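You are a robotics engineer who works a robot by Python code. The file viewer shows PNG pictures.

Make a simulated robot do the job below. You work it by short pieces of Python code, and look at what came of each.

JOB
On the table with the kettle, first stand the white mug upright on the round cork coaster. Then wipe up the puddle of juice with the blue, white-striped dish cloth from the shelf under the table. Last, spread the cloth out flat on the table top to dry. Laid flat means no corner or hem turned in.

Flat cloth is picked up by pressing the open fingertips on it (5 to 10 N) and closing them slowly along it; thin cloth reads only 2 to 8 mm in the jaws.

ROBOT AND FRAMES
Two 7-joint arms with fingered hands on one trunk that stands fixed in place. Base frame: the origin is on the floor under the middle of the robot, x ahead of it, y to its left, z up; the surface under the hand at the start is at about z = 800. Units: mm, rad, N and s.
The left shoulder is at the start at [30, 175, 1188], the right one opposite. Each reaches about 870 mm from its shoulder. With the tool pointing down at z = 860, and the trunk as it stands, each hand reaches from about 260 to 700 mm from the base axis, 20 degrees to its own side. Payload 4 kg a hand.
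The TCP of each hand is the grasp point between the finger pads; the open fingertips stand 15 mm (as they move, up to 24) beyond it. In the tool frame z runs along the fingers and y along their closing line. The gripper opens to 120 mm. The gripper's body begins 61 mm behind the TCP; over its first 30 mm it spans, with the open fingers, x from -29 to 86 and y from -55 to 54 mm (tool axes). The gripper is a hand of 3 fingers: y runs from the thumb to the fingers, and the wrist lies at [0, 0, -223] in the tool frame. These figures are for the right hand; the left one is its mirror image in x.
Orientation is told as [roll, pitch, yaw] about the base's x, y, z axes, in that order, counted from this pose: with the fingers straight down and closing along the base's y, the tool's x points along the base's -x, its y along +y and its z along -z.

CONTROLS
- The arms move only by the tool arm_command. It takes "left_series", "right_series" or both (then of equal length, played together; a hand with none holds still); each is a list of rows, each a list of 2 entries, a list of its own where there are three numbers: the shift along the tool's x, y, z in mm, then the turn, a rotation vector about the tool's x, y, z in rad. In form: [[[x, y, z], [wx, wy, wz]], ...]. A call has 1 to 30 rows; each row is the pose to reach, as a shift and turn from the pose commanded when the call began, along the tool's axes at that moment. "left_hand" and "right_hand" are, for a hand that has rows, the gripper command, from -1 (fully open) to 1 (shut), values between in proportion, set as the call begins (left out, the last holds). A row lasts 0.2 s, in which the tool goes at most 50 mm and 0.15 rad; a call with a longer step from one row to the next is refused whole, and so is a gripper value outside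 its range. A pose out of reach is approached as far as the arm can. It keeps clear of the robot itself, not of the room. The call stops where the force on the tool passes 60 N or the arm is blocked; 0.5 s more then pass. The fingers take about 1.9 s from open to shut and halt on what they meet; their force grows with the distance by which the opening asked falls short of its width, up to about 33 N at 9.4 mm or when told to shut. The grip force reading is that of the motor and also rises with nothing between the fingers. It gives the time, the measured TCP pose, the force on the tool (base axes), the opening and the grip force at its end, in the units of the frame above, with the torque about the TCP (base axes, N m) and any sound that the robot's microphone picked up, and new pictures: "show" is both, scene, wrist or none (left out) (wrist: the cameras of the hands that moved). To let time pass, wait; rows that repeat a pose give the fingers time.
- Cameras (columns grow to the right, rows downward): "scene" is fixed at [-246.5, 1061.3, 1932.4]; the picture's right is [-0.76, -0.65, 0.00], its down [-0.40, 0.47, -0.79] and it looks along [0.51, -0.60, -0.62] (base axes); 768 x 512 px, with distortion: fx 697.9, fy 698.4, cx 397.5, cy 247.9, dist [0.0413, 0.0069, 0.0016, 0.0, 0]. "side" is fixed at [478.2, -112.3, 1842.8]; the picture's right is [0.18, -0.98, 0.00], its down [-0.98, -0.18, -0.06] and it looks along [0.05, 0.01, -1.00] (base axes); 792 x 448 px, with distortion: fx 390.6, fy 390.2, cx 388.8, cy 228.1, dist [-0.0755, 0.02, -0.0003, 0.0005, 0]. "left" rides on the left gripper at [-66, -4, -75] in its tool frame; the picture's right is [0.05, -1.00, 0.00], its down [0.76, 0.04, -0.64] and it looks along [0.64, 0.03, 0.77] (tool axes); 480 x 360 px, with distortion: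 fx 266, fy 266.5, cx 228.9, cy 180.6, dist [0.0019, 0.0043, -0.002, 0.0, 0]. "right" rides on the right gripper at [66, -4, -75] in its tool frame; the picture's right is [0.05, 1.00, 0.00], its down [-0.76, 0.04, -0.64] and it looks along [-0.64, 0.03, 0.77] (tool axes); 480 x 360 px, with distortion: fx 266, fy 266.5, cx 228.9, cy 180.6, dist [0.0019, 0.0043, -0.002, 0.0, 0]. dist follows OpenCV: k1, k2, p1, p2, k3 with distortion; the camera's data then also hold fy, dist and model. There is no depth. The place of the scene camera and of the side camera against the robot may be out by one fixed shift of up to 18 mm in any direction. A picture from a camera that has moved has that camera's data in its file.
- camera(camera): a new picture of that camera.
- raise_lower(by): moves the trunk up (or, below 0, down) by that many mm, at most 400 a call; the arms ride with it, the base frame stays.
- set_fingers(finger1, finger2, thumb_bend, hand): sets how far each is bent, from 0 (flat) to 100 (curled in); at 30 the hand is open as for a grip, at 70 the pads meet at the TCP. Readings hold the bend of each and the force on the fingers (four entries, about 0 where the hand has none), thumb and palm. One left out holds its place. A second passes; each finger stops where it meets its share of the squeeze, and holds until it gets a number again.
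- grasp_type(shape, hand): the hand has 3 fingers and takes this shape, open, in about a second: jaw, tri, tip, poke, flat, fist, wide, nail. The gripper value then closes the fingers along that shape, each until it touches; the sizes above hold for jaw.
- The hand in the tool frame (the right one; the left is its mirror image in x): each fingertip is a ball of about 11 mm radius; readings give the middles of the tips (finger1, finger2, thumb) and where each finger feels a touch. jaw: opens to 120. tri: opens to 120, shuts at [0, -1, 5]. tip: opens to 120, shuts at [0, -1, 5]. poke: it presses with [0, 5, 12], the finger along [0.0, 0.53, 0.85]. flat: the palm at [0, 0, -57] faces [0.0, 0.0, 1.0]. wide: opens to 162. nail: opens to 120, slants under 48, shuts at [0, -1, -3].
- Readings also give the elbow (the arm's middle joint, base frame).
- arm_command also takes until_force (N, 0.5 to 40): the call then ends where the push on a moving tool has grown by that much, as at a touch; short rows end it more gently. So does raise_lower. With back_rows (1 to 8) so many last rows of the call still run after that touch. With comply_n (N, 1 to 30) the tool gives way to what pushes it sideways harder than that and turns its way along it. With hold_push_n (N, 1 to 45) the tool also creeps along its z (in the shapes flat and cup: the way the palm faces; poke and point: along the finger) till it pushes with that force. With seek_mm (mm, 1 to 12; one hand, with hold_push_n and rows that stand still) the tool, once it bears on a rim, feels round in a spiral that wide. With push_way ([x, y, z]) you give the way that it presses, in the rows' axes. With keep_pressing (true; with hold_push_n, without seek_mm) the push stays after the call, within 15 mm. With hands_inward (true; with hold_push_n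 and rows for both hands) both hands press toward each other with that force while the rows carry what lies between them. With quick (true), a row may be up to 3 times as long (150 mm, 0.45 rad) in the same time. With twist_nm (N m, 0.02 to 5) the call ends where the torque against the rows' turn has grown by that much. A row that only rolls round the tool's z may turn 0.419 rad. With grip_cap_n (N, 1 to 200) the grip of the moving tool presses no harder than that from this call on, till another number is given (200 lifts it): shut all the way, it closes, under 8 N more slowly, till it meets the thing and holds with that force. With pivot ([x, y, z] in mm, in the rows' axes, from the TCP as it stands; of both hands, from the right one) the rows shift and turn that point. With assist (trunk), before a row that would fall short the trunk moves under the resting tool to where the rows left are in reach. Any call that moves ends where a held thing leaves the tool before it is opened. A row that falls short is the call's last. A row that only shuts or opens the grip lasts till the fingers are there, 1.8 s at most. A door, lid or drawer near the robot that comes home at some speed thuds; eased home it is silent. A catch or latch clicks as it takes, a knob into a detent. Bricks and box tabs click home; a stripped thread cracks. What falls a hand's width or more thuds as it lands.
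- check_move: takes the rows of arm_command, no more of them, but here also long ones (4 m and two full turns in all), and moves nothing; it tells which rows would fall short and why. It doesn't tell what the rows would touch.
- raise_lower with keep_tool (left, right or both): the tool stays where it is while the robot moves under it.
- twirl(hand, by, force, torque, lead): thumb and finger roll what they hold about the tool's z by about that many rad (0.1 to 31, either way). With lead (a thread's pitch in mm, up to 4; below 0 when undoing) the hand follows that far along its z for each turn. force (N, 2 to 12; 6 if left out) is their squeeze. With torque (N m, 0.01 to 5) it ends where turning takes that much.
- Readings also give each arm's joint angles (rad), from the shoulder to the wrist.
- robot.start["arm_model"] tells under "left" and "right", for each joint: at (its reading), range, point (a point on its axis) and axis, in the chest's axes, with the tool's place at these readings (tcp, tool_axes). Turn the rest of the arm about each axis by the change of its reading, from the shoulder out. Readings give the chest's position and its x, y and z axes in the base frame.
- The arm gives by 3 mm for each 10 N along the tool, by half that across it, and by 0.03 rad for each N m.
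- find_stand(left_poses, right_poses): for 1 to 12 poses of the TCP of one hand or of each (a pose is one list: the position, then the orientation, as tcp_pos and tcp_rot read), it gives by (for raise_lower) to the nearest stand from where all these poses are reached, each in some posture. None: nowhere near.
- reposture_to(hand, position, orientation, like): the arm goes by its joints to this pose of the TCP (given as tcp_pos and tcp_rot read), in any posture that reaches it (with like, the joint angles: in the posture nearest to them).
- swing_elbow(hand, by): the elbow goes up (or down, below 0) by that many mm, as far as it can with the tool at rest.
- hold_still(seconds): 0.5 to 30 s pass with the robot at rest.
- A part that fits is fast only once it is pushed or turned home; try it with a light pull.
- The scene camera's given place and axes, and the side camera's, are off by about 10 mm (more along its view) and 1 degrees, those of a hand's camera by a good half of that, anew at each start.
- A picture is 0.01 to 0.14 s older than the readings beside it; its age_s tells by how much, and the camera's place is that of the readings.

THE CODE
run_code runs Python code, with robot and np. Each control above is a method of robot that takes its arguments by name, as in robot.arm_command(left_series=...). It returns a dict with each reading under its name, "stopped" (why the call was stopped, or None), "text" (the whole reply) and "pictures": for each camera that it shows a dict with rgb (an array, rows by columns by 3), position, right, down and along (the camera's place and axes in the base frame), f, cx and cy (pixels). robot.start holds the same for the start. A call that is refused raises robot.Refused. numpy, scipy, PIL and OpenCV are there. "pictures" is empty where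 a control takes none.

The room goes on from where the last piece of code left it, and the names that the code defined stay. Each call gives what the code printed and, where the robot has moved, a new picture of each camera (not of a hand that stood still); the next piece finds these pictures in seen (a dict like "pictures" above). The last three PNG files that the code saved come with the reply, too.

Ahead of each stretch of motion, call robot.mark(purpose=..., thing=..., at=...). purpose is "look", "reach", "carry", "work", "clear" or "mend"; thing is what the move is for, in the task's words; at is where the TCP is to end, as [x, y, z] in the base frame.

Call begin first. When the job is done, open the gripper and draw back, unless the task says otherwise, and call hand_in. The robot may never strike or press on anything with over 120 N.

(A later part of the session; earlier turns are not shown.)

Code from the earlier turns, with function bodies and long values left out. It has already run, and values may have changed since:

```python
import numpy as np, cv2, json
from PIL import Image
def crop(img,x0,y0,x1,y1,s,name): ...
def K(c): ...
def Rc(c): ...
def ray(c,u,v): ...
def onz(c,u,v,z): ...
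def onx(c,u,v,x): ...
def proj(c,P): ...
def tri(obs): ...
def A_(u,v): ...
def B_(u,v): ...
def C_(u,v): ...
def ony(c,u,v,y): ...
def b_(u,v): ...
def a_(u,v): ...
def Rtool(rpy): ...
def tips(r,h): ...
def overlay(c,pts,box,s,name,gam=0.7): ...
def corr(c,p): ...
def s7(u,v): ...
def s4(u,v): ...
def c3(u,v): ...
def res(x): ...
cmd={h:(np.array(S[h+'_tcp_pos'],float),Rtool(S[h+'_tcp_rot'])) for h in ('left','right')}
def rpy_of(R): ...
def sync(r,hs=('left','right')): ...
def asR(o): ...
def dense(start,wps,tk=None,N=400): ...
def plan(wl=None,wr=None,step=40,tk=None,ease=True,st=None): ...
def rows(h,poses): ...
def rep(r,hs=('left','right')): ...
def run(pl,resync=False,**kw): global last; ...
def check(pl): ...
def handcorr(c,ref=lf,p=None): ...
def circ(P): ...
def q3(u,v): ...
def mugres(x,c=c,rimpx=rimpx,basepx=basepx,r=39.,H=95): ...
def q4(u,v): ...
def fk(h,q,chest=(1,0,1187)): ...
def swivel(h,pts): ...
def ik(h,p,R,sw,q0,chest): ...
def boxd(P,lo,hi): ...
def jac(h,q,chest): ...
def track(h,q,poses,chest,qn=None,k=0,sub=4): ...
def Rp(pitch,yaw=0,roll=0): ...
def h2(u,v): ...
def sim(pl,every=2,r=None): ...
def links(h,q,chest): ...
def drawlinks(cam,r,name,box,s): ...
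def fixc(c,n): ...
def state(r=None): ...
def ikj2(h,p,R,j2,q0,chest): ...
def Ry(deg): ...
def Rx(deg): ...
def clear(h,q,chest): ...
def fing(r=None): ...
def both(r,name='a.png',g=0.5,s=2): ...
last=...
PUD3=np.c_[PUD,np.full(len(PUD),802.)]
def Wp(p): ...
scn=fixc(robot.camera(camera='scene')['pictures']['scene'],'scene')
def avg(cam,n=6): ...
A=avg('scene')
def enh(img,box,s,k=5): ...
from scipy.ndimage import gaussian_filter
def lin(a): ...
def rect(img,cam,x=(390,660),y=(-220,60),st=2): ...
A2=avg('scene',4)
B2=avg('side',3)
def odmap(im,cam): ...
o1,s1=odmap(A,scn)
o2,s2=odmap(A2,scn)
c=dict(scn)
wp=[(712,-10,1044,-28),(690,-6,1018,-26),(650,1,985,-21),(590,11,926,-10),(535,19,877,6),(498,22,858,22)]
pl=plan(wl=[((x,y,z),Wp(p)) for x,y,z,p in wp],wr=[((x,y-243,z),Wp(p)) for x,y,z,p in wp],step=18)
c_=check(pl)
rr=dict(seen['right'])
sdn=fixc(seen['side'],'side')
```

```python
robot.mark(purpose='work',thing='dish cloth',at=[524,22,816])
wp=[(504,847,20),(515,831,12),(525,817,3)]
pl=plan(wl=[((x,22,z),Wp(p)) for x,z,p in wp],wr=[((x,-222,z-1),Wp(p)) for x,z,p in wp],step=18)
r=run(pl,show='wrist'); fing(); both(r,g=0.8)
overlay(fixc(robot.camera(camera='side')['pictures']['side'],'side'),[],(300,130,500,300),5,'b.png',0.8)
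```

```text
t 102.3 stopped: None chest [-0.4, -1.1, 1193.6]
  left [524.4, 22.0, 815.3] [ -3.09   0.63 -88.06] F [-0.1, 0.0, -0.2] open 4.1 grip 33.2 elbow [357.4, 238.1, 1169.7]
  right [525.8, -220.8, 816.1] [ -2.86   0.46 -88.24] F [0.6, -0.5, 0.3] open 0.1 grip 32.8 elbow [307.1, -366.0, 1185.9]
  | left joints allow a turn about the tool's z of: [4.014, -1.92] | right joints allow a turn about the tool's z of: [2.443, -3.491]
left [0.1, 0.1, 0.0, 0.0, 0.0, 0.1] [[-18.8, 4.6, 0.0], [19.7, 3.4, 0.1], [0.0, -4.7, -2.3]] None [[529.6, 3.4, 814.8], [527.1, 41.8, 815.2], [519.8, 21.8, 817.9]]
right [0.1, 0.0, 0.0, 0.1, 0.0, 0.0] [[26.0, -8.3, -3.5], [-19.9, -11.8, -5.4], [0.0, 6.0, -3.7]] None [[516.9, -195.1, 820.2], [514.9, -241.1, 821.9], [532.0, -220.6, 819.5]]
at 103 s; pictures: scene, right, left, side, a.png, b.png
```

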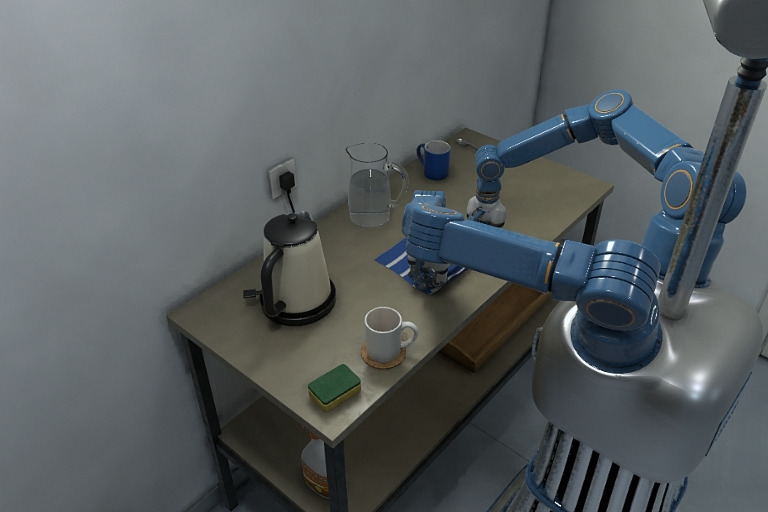

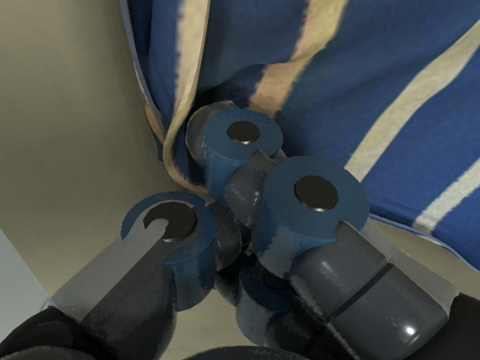

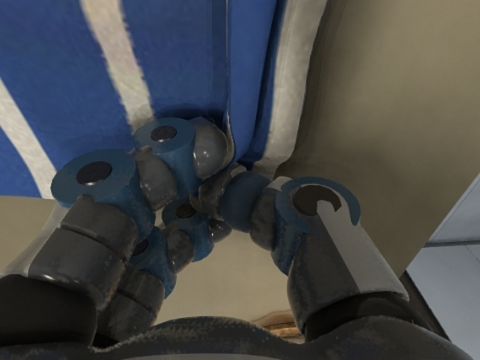

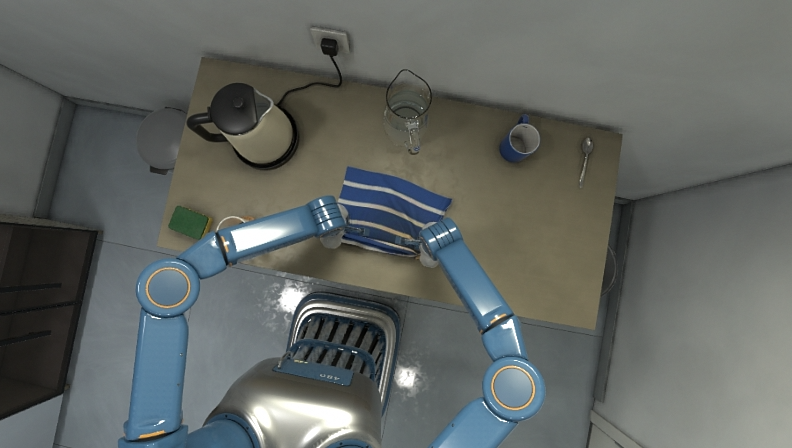

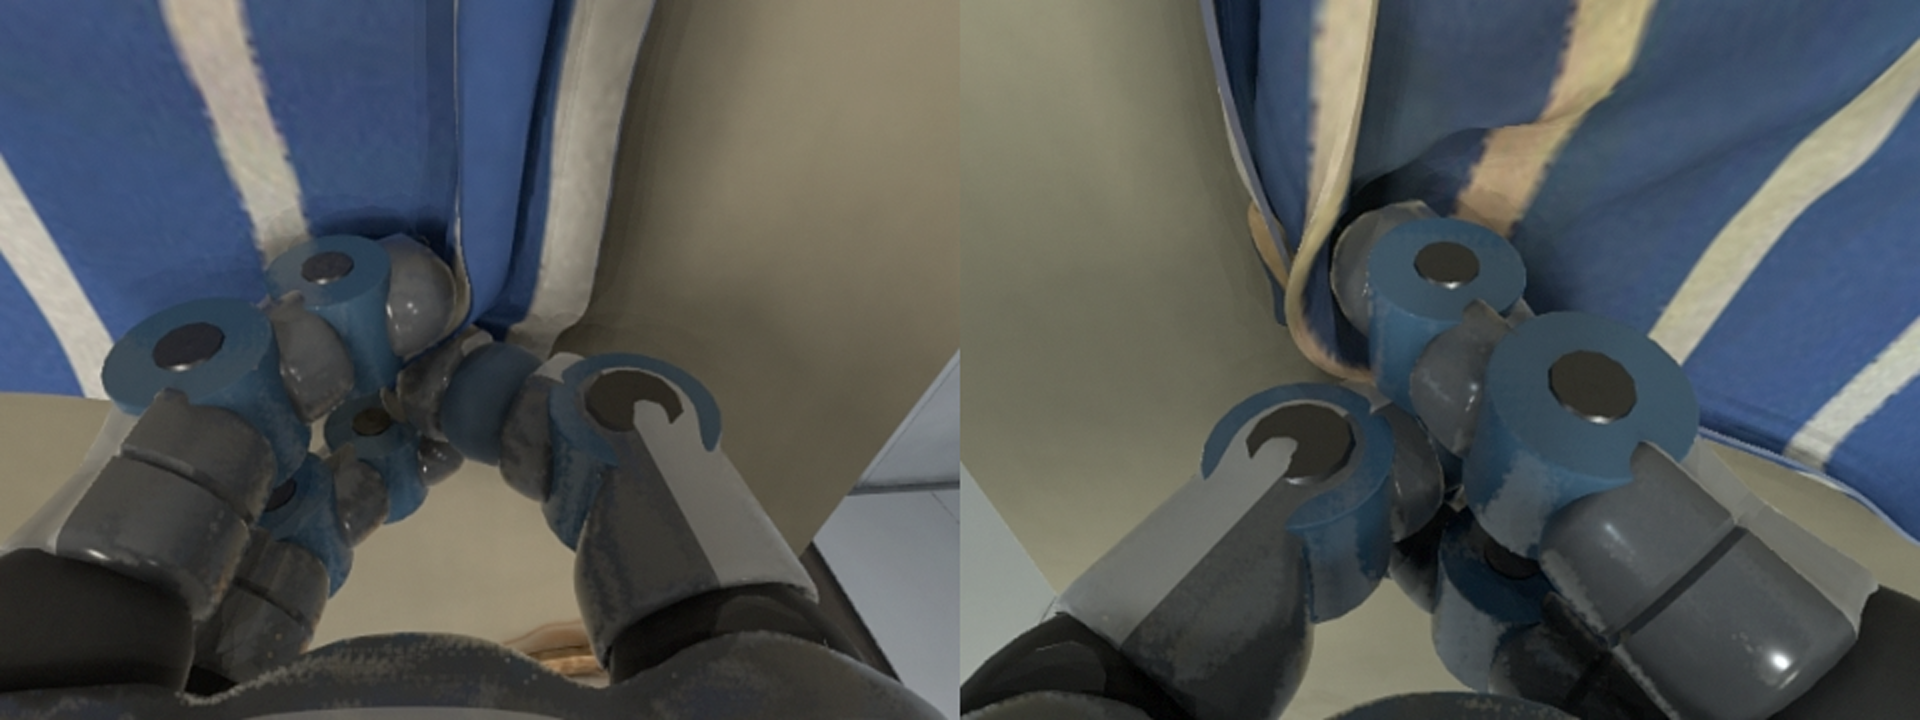

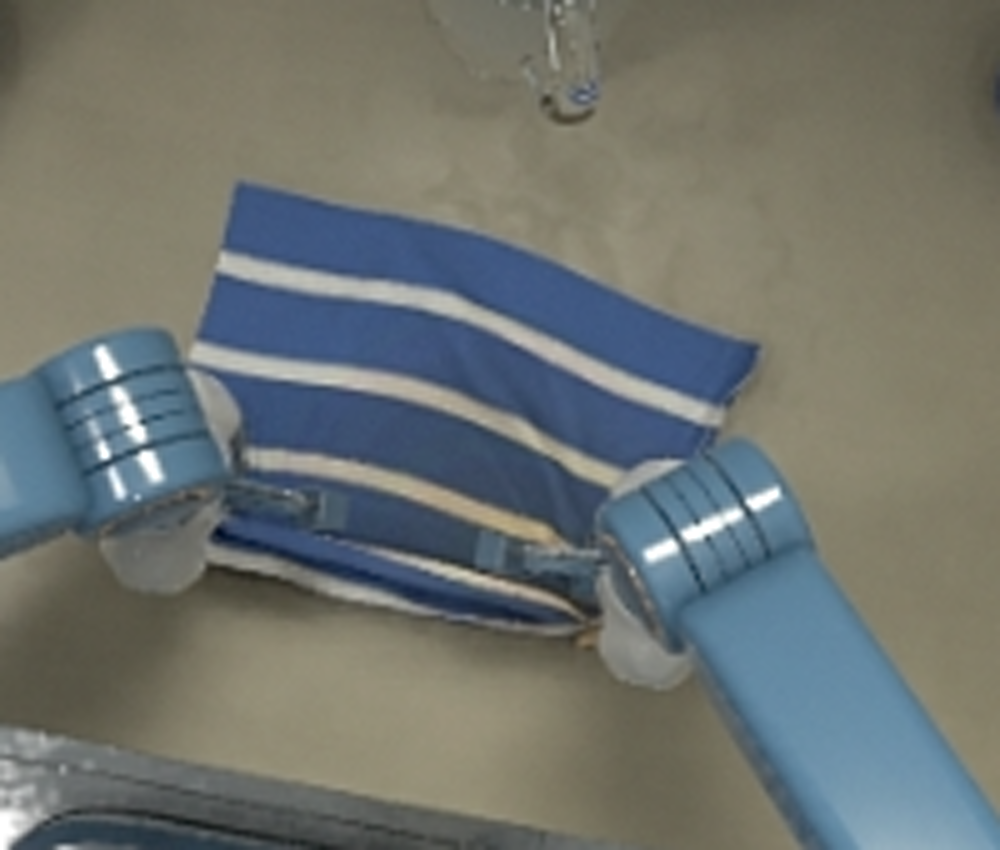

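```python
robot.mark(purpose='work',thing='dish cloth',at=[464,22,816])
wp=[(505,818,6),(464,816,6)]
pl=plan(wl=[((x,22,z),Wp(p)) for x,z,p in wp],wr=[((x+3,-223,z-1),Wp(p)) for x,z,p in wp],step=12)
r=run(pl,show='wrist'); fing(); both(r,g=0.8)
overlay(fixc(robot.camera(camera='side')['pictures']['side'],'side'),[],(300,140,500,310),5,'b.png',0.8)
```

```text
t 104.4 stopped: None chest [-0.1, 0.2, 1197.2]
  left [465.0, 23.2, 815.4] [ -5.96   0.86 -88.18] F [-0.4, -0.2, 1.0] open 4.1 grip 32.9 elbow [353.0, 257.7, 1180.7]
  right [467.7, -222.8, 816.2] [ -5.96   0.69 -88.18] F [0.4, -0.1, -0.3] open 0.1 grip 32.7 elbow [289.0, -389.0, 1203.5]
  | left joints allow a turn about the tool's z of: [4.189, -3.316] | right joints allow a turn about the tool's z of: [2.269, -3.665]
left [0.1, 0.0, 0.0, 0.1, 0.0, 0.0] [[-18.8, 4.6, 0.0], [19.7, 3.4, 0.1], [0.0, -4.7, -2.3]] None [[470.2, 4.6, 814.6], [467.7, 43.0, 815.2], [460.6, 23.0, 818.2]]
right [0.1, 0.1, 0.0, 0.1, 0.0, 0.0] [[25.5, -6.4, -2.8], [-19.9, -11.8, -5.4], [0.0, 6.0, -3.7]] None [[460.8, -197.5, 820.0], [457.2, -243.1, 822.6], [474.0, -222.6, 819.3]]
at 104 s; pictures: scene, right, left, side, a.png, b.png
```

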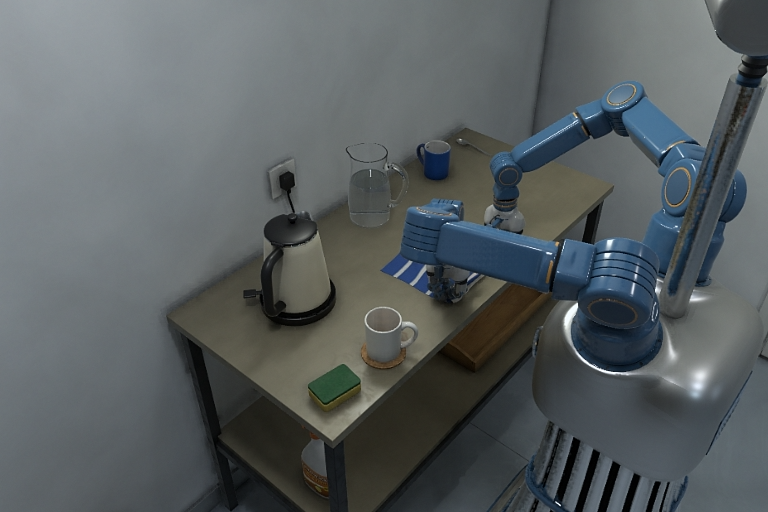

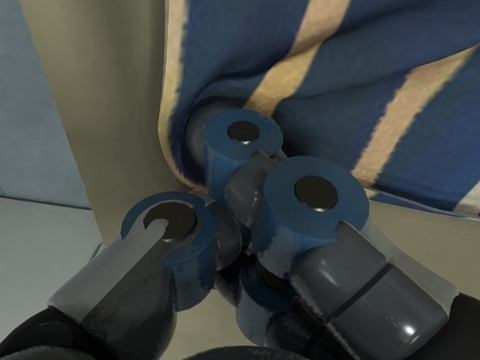

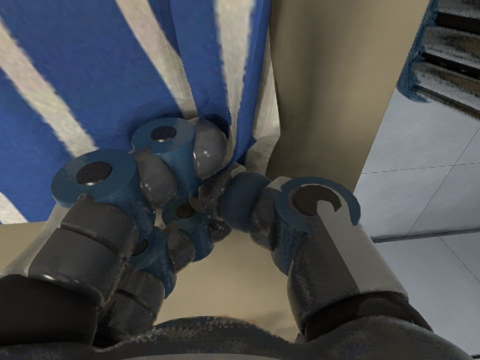

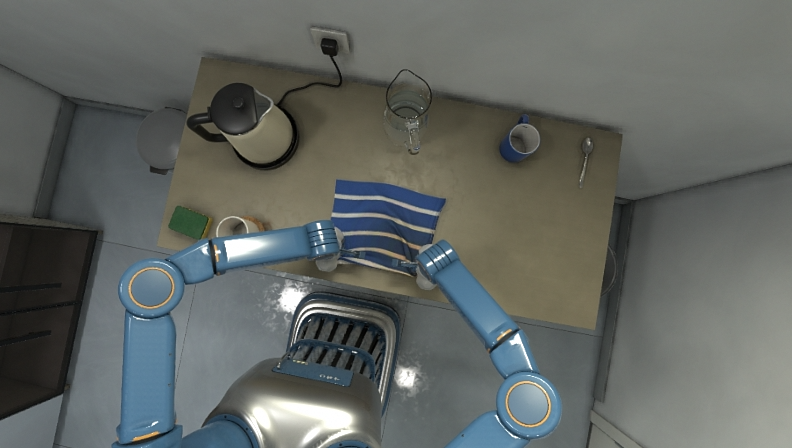

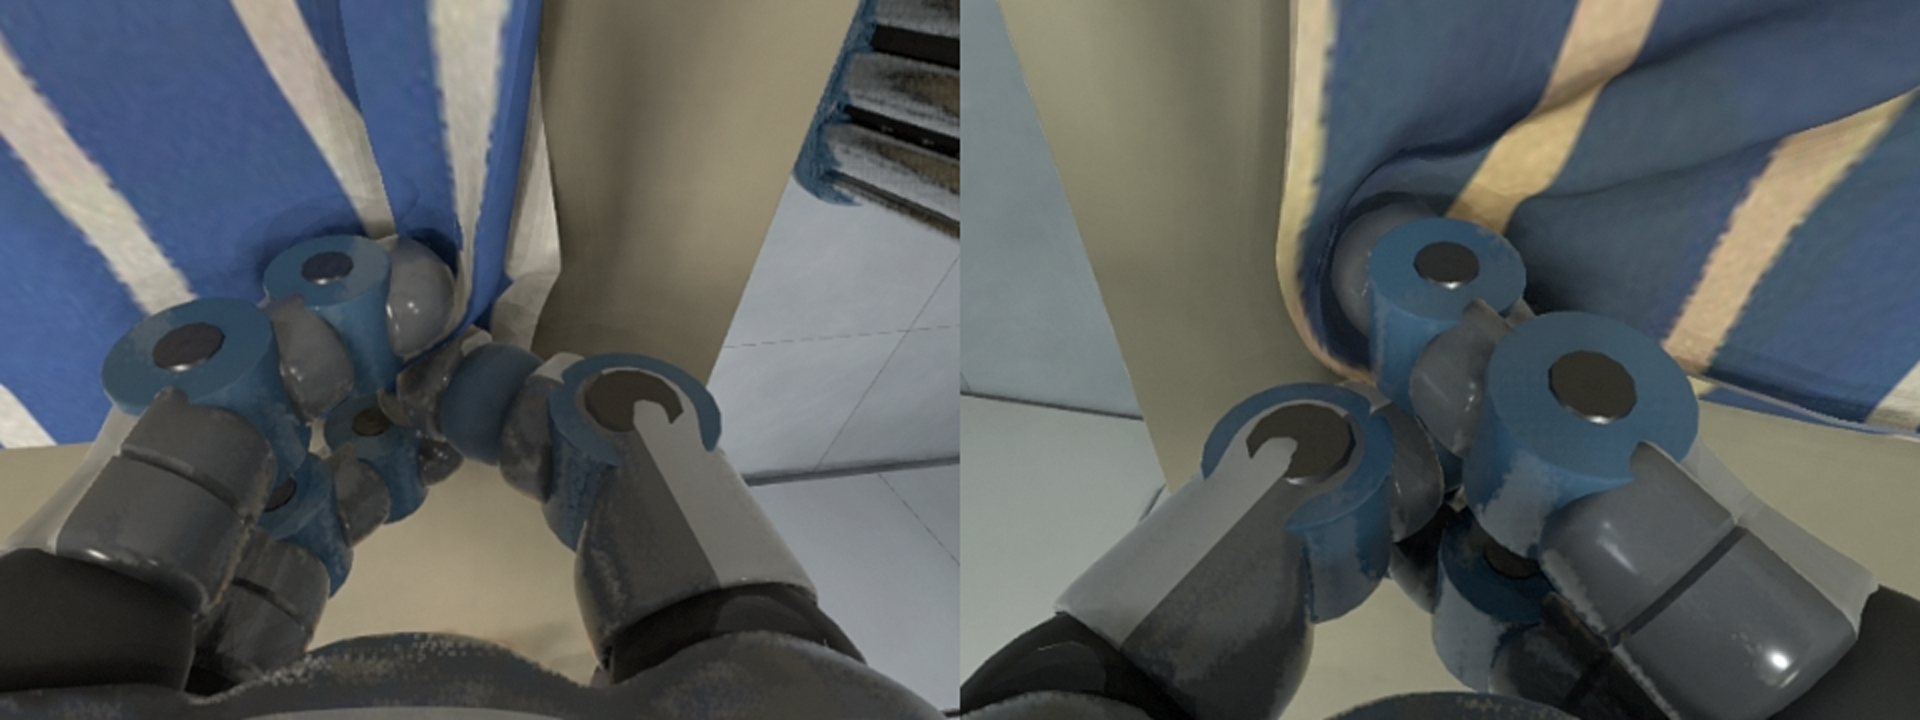

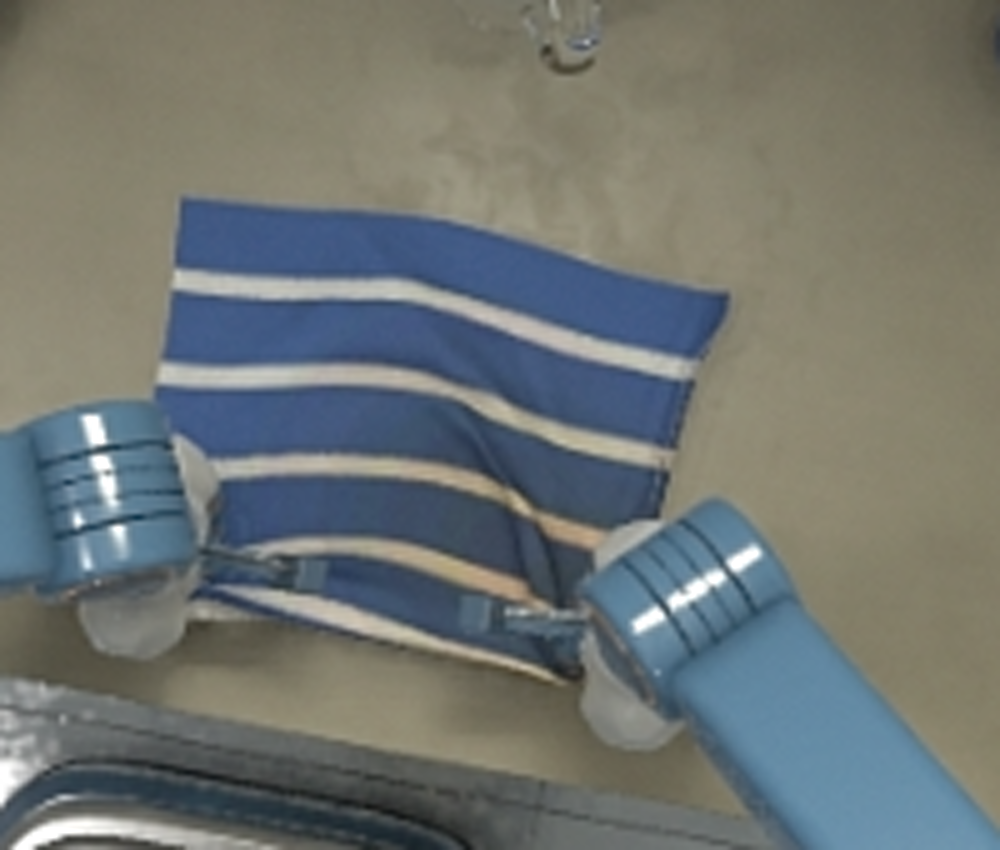

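```python
robot.mark(purpose='mend',thing='dish cloth',at=[380,24,818])
wp=[(448,845,10),(410,872,16),(376,868,20),(366,845,16),(372,824,8),(380,818,4)]
pl=plan(wl=[((x,24,z),Wp(p)) for x,z,p in wp],wr=[((x,-223,z),Wp(p)) for x,z,p in wp],step=15)
Q=sim(pl,every=30);c_=check(pl)
if 'every row is in reach' in c_['text']:
    r=run(pl,show='wrist'); fing(); both(r,g=0.8)
    overlay(fixc(robot.camera(camera='side')['pictures']['side'],'side'),[],(290,170,490,340),5,'b.png',0.8)
```

```text
left
    [380.  24. 818.] err 0 [ 0.37  1.36  0.69  1.92 -1.62  1.03  1.51] sw 66 [ 346.  282. 1203.] [387. 334. 306. 200.  56.]
right
    [ 380. -223.  818.] err 0 [ 0.85  1.13  0.69  2.02 -1.64  0.95  1.02] sw 59 [ 254. -421. 1231.] [438. 385. 332. 200.  56.]
every row is in reach
left fingertips at the last pose, as now bent (base frame): [[386.0, 5.0, 816.0], [383.0, 44.0, 816.0], [376.0, 24.0, 819.0]]
right fingertips at the last pose, as now bent (base frame): [[373.0, -197.0, 823.0], [371.0, -243.0, 824.0], [387.0, -222.0, 822.0]]
t 108.0 stopped: None chest [0.2, 0.0, 1199.2]
  left [379.7, 22.9, 816.8] [ -4.01   0.57 -87.78] F [0.3, -0.1, -0.3] open 4.1 grip 32.8 elbow [348.2, 276.2, 1204.7]
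  right [378.7, -221.7, 818.6] [ -4.24   0.57 -88.29] F [0.7, -0.1, 0.9] open 0.1 grip 32.9 elbow [251.6, -424.2, 1228.8]
  | left joints allow a turn about the tool's z of: [4.538, -1.396] | right joints allow a turn about the tool's z of: [1.92, -4.014]
left [0.0, 0.1, 0.1, 0.0, 0.0, 0.0] [[-18.8, 4.6, 0.0], [19.7, 3.4, 0.1], [0.0, -4.7, -2.3]] None [[385.0, 4.3, 816.3], [382.3, 42.7, 816.7], [375.2, 22.7, 819.4]]
right [0.0, 0.0, 0.0, 0.0, 0.0, 0.1] [[25.5, -6.4, -2.8], [-19.9, -11.8, -5.4], [0.0, 6.0, -3.7]] None [[371.8, -196.4, 822.1], [367.9, -242.0, 824.7], [385.0, -221.5, 821.8]]
at 108 s; pictures: scene, right, left, side, a.png, b.png
```

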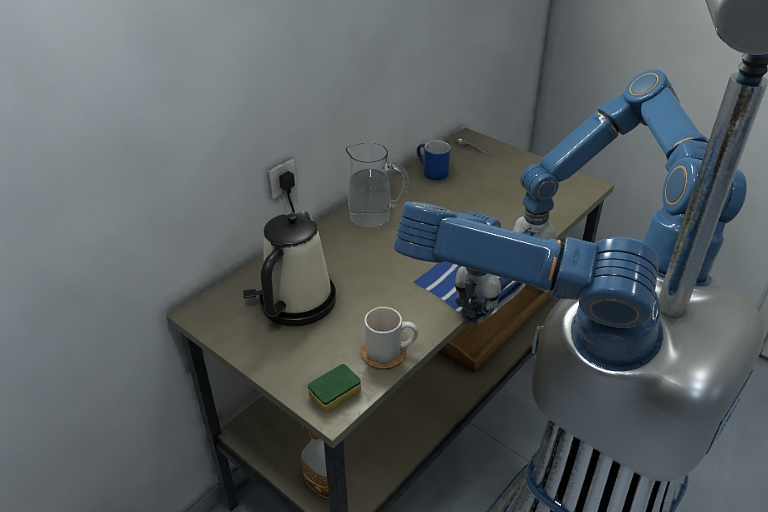

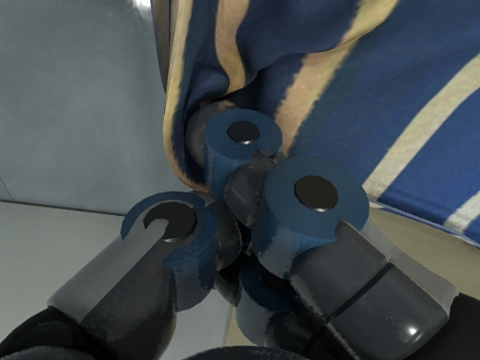

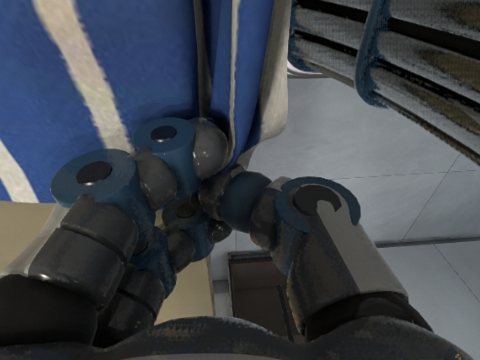

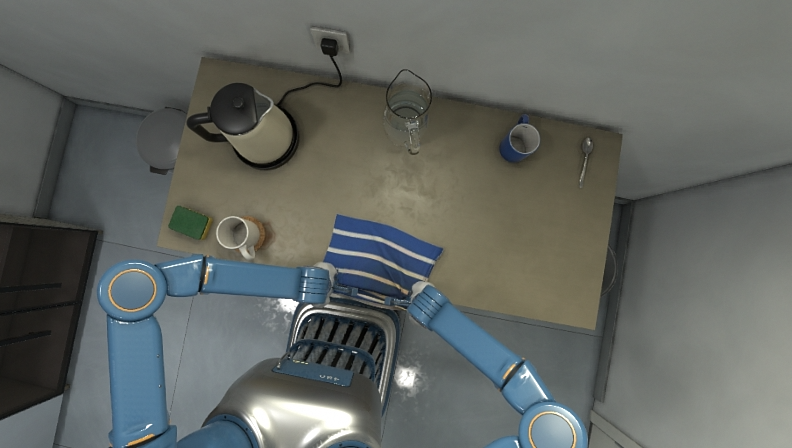

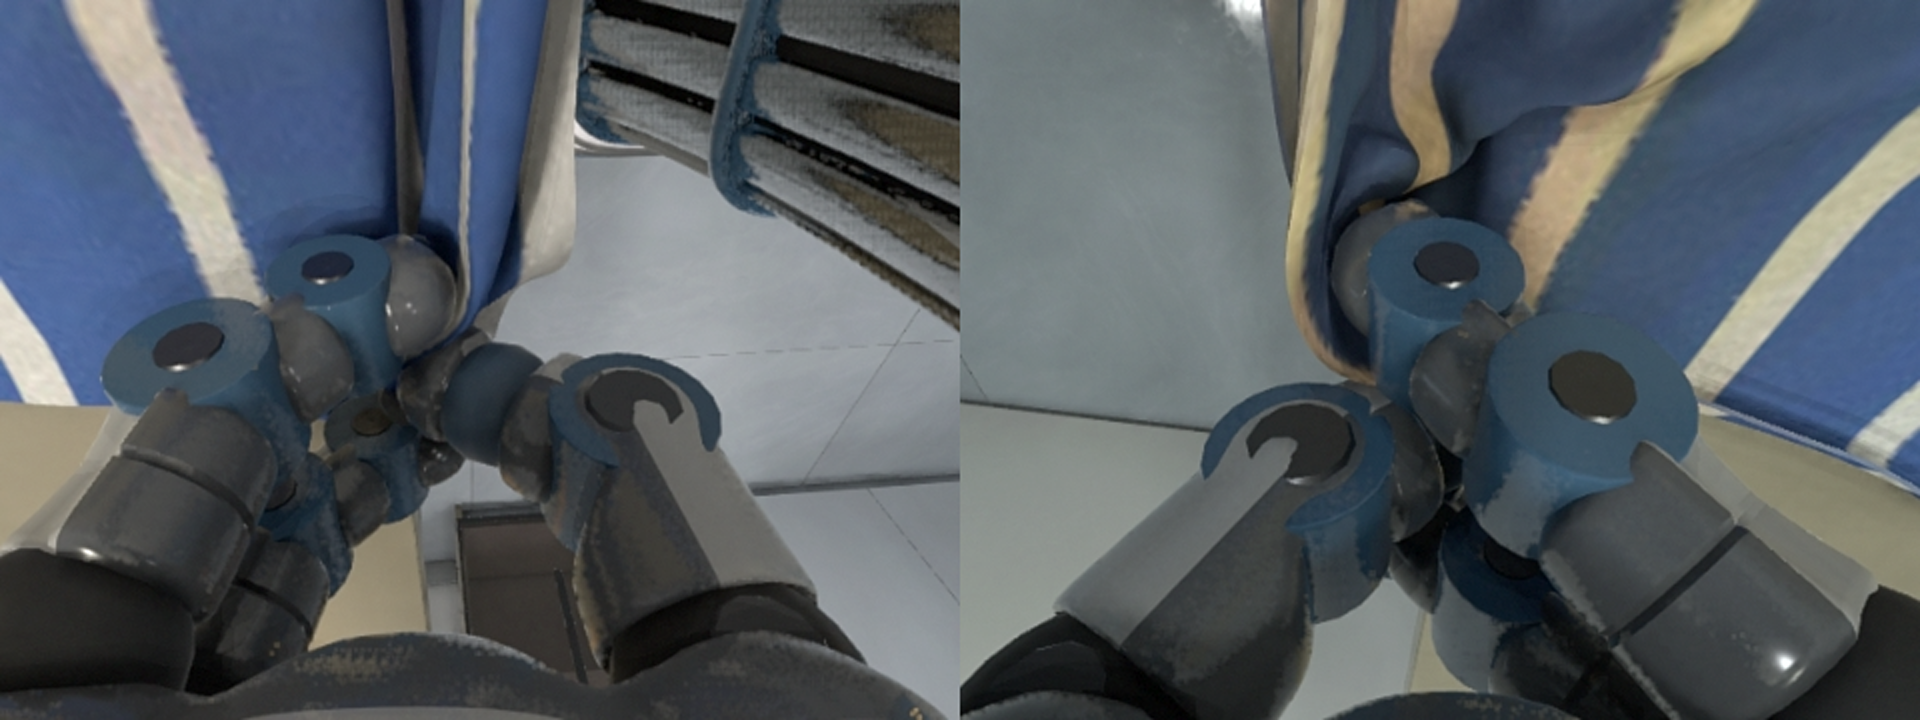

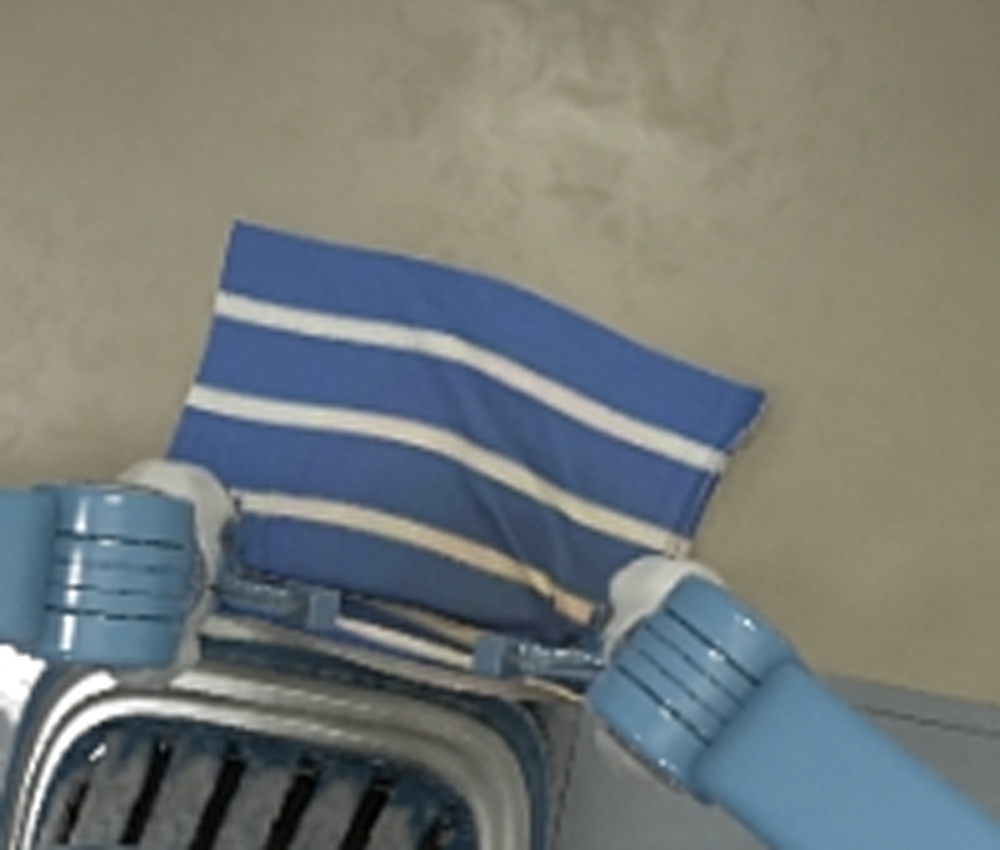

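```python
robot.mark(purpose='work',thing='dish cloth',at=[403,22,813])
sync(last)
pl={'left':[(np.array((x,21.,z)),Wp(4)) for x,z in ((388,816.5),(396,816),(402,815),(402,815),(402,815))],
    'right':[(np.array((x,-218.,z)),Wp(4)) for x,z in ((388,818),(397,817),(404,816),(404,815),(404,815))]}
r=run(pl,hold_push_n=5,show='wrist',resync=True); fing(); print(r['left_moment'],r['right_moment']); both(r,g=0.8)
```

```text
t 109.3 stopped: None chest [-1.3, -0.6, 1200.1]
  left [401.8, 21.2, 812.3] [ -3.78   0.06 -88.41] F [-1.2, -0.6, 5.0] open 4.2 grip 33.1 elbow [350.1, 274.0, 1198.4]
  right [404.2, -217.5, 810.1] [ -3.78  -0.06 -87.72] F [-2.7, -1.0, 9.4] open 0.1 grip 33.5 elbow [265.7, -414.0, 1219.4]
  | left joints allow a turn about the tool's z of: [4.363, -1.571] | right joints allow a turn about the tool's z of: [2.094, -3.84]
left [0.1, 0.0, 0.0, 0.1, 0.1, 0.0] [[-19.9, 5.0, 0.2], [19.7, 3.4, 0.1], [0.0, -4.7, -2.3]] None [[407.3, 1.4, 811.8], [404.6, 41.0, 812.0], [397.3, 21.1, 814.9]]
right [0.0, 0.1, 0.1, 0.0, 0.0, 0.1] [[25.7, -7.8, -3.0], [-19.9, -11.8, -5.4], [0.4, 6.7, -5.7]] None [[395.6, -192.1, 813.6], [393.6, -237.8, 816.3], [411.2, -216.8, 815.3]]
[-0.01, 0.07, -0.03] [-0.05, -0.07, 0.02]
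at 109 s; pictures: scene, right, left, side, a.png
```

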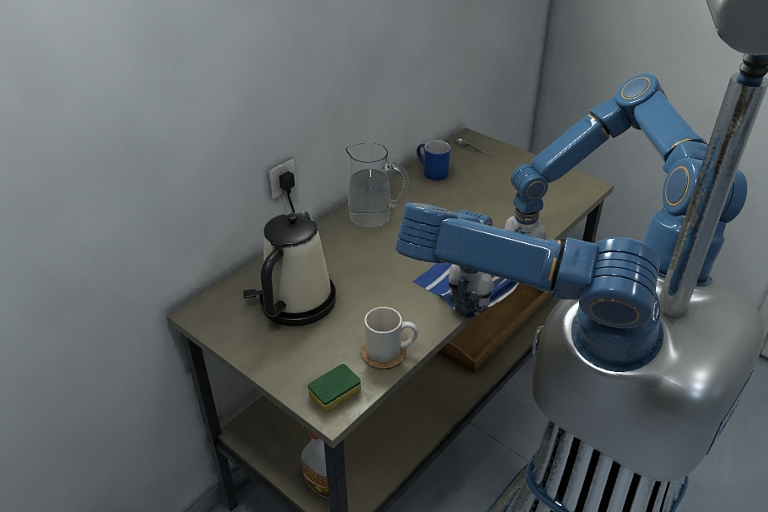

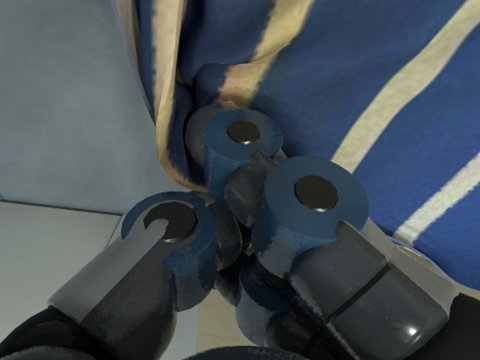

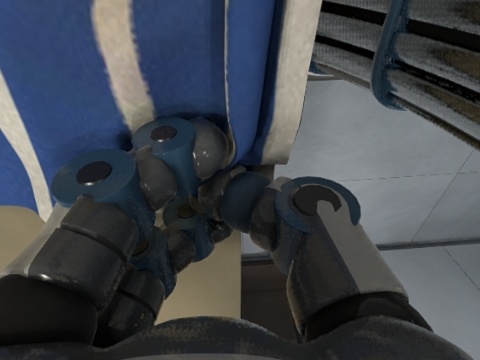

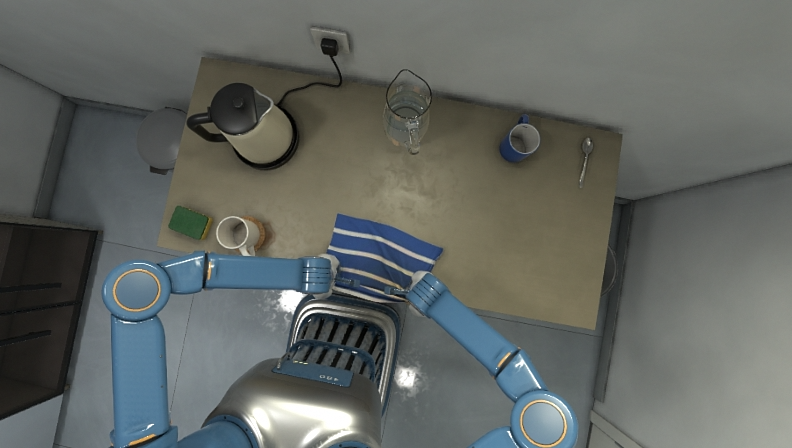

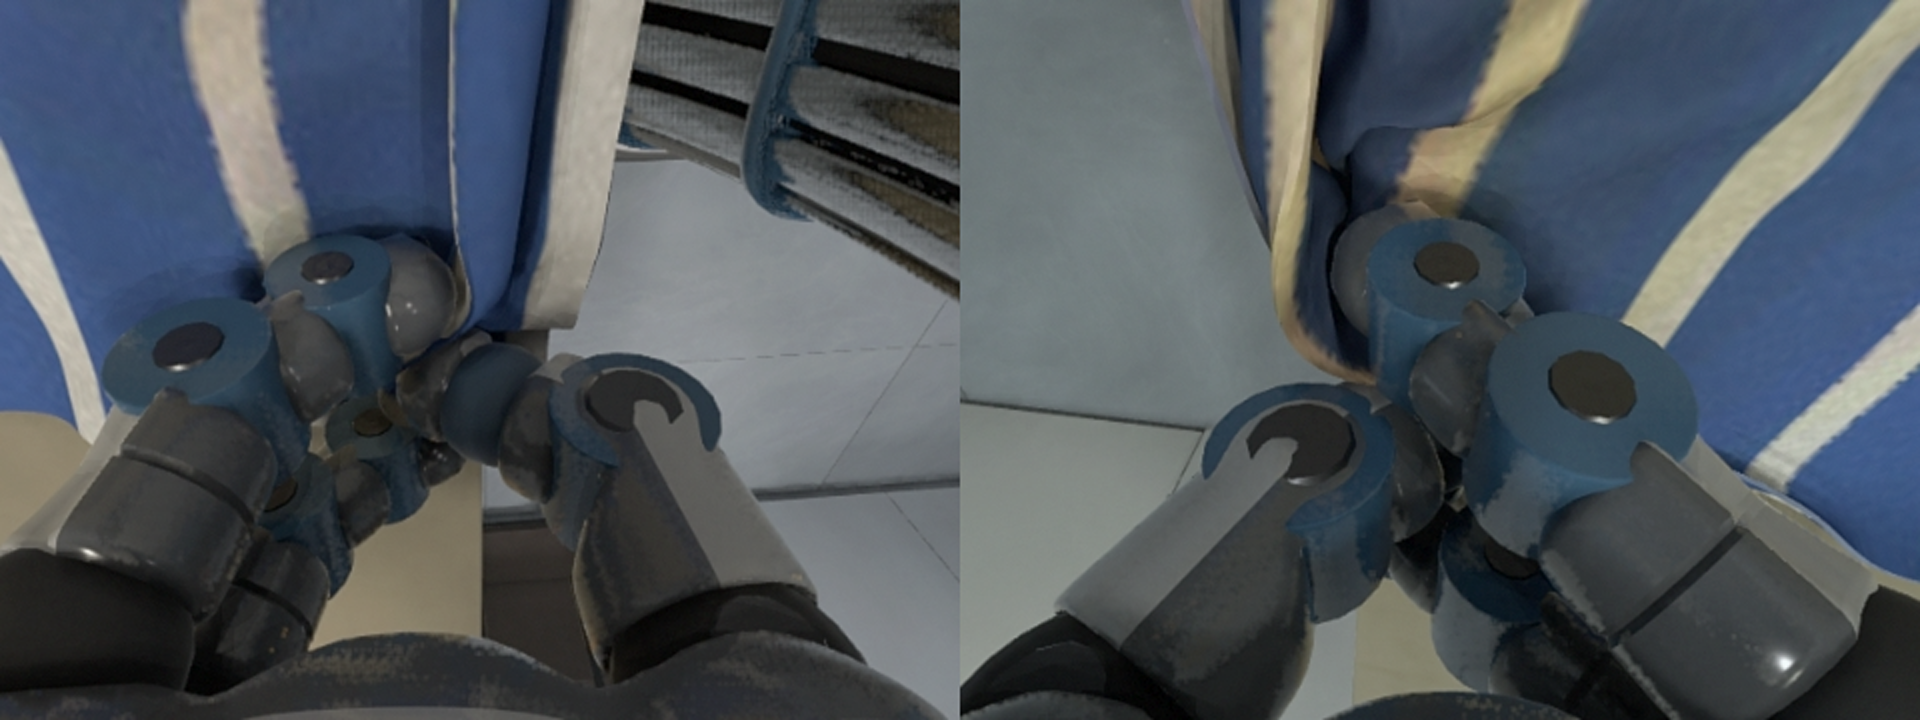

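```python
sdn=fixc(seen['side'],'side')
print('far corners',onz(sdn,337.5,213.5,803),onz(sdn,443,248,803))
robot.mark(purpose='work',thing='dish cloth',at=[478,20,820])
p=cmd['left'][0]
dx=[6,13,20,27,34,41,48,55,62,68,73]; pit=[-1,-6,-7,-7,-7,-6.5,-6,-6,-5.5,-5,-5]
pl={'left':[(p+[d,-0.02*d,0.07*d],Wp(a)) for d,a in zip(dx,pit)]}
r=run(pl,hold_push_n=5,left_hand=-1,resync=True); fing(); print(r['left_moment'])
overlay(fixc(robot.camera(camera='side')['pictures']['side'],'side'),tips(r,'left'),(290,170,490,340),5,'b.png',0.8)
```

```text
far corners [564.28  31.41 803.  ] [ 526.94 -259.92  803.  ]
t 112.0 stopped: None chest [-1.4, -0.2, 1198.5]
  left [471.6, 19.1, 815.4] [  3.21  -0.23 -87.89] F [-5.0, 0.2, 17.7] open 119.2 grip 0.0 elbow [353.9, 257.5, 1202.6]
  | left joints allow a turn about the tool's z of: [4.363, -1.571]
left [0.0, 0.0, 0.0, 0.0, 0.4, 0.0] [[-15.3, 69.7, 4.2], [15.9, 69.3, 5.0], [0.4, -77.9, -0.3]] [None, None, [-0.5, -77.9, 11.3]] [[541.9, 6.4, 815.2], [540.4, 37.5, 814.2], [393.8, 16.6, 811.3]]
right [0.1, 0.0, 0.0, 0.0, 0.0, 0.0] [[25.7, -7.8, -3.0], [-19.9, -11.8, -5.4], [0.4, 6.7, -5.7]] None [[395.4, -192.0, 813.4], [393.4, -237.7, 816.1], [411.0, -216.7, 815.3]]
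[-0.03, 1.47, -0.01]
at 112 s; pictures: scene, left, side, b.png
```

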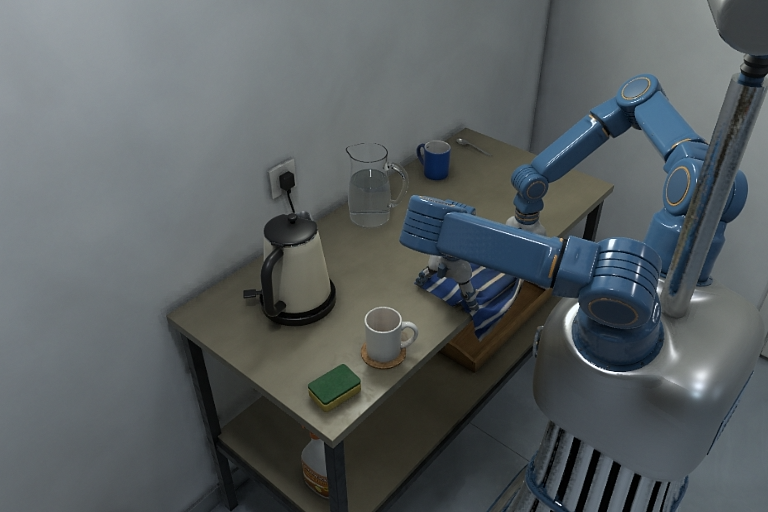

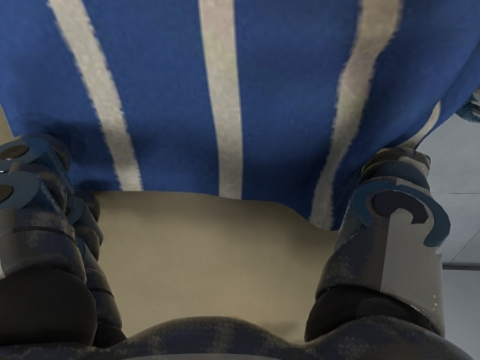

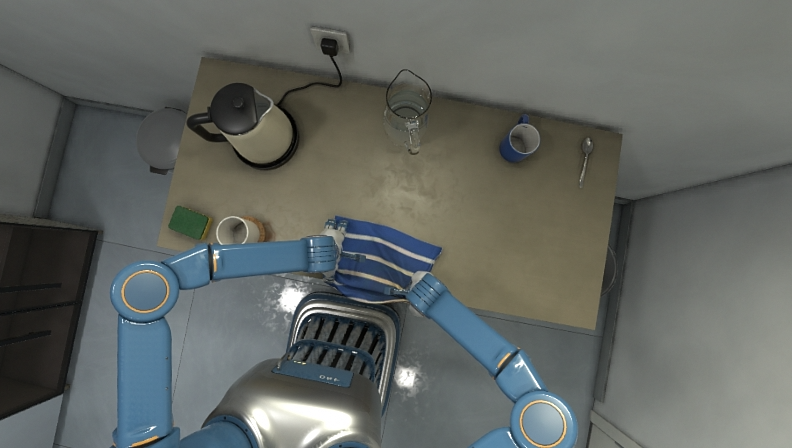

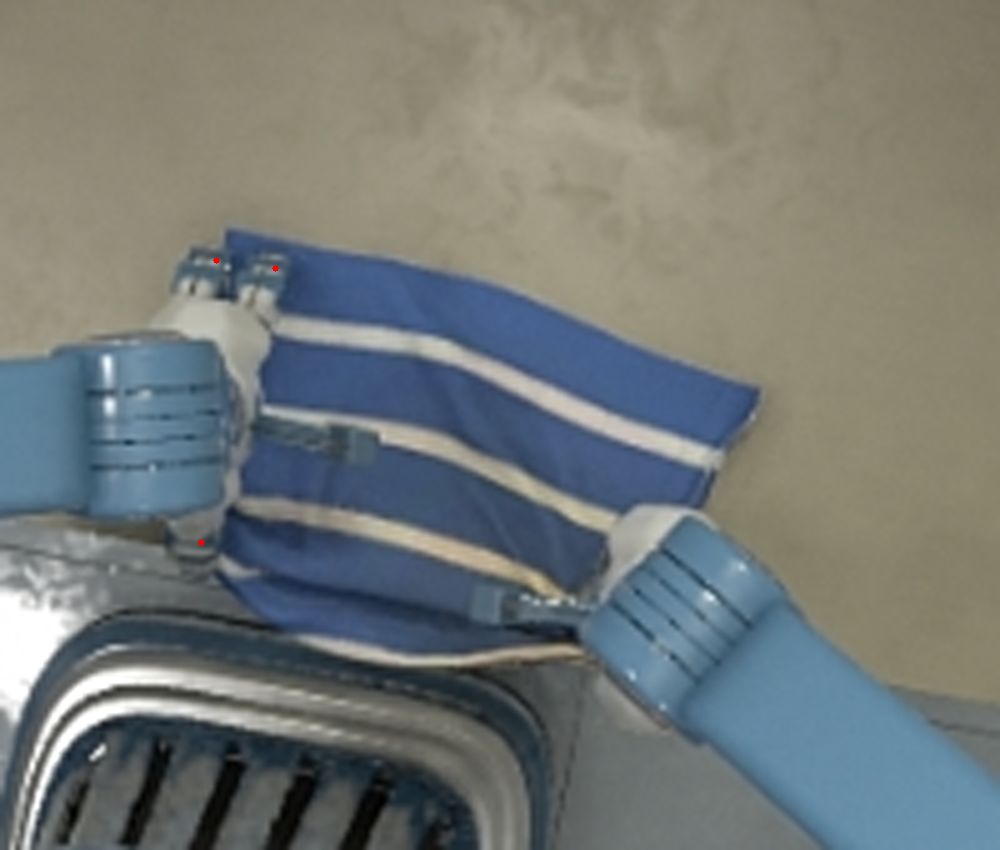

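```python
def Wq(p,yaw): return Ry(p)@Rp(0,yaw)
p=cmd['right'][0]
dx=[4,10,17,24,31,38,45,52,58,60]; dz=[1,2.5,4,5,6,7,8,9,9.5,10]; pit=[0,-5,-7,-7,-7,-6.5,-6,-6,-5.5,-5.5]
pr=[(p+[d,0.15*d,z],Wq(a,-88+8*d/60)) for d,z,a in zip(dx,dz,pit)]
q=cmd['left'][0]
plL=[(np.array((472,y,z),float),Wq(a,yw)) for y,z,a,yw in ((17,817.5,-3.5,-90),(13,818,-3,-93),(12,817.5,-1,-94),(12,818,1.5,-94),(12,820,4,-94))]
plL+= [plL[-1]]*5
r=run({'left':plL,'right':pr},hold_push_n=5,right_hand=-0.5,resync=True,show='wrist'); fing(); print(r['left_moment'],r['right_moment']); both(r,g=0.8)
overlay(fixc(robot.camera(camera='side')['pictures']['side'],'side'),np.vstack([tips(r,'left'),tips(r,'right')]),(290,170,490,340),5,'b.png',0.8)
```

```text
t 117.5 stopped: None chest [-1.3, -0.0, 1198.4]
  left [475.1, 13.9, 815.6] [ -1.6    0.   -93.97] F [0.9, -0.2, 3.3] open 119.7 grip 0.1 elbow [354.6, 247.2, 1198.0]
  right [460.1, -209.0, 820.4] [  3.95  -0.8  -80.56] F [-9.5, 0.0, 11.7] open 90.4 grip 0.1 elbow [279.7, -393.1, 1225.6]
  | left joints allow a turn about the tool's z of: [4.014, -1.92] | right joints allow a turn about the tool's z of: [2.094, -3.84]
left [0.1, 0.5, 0.0, 0.0, 0.1, 0.0] [[-15.3, 72.0, 4.5], [15.2, 71.5, 4.3], [0.3, -70.6, 3.2]] [None, [14.7, 70.5, 14.3], None] [[545.7, -6.3, 809.1], [547.3, 24.1, 809.3], [404.6, 19.1, 814.4]]
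right [0.0, 0.1, 0.0, 0.0, 0.0, 0.1] [[14.9, 56.0, 5.8], [-15.1, 56.3, 4.8], [0.3, -57.7, 2.7]] None [[513.2, -185.1, 818.3], [518.3, -214.6, 819.7], [403.5, -218.2, 813.7]]
[-0.06, -0.29, 0.0] [-0.1, 0.86, -0.07]
at 119 s; pictures: scene, right, left, side, a.png, b.png
```

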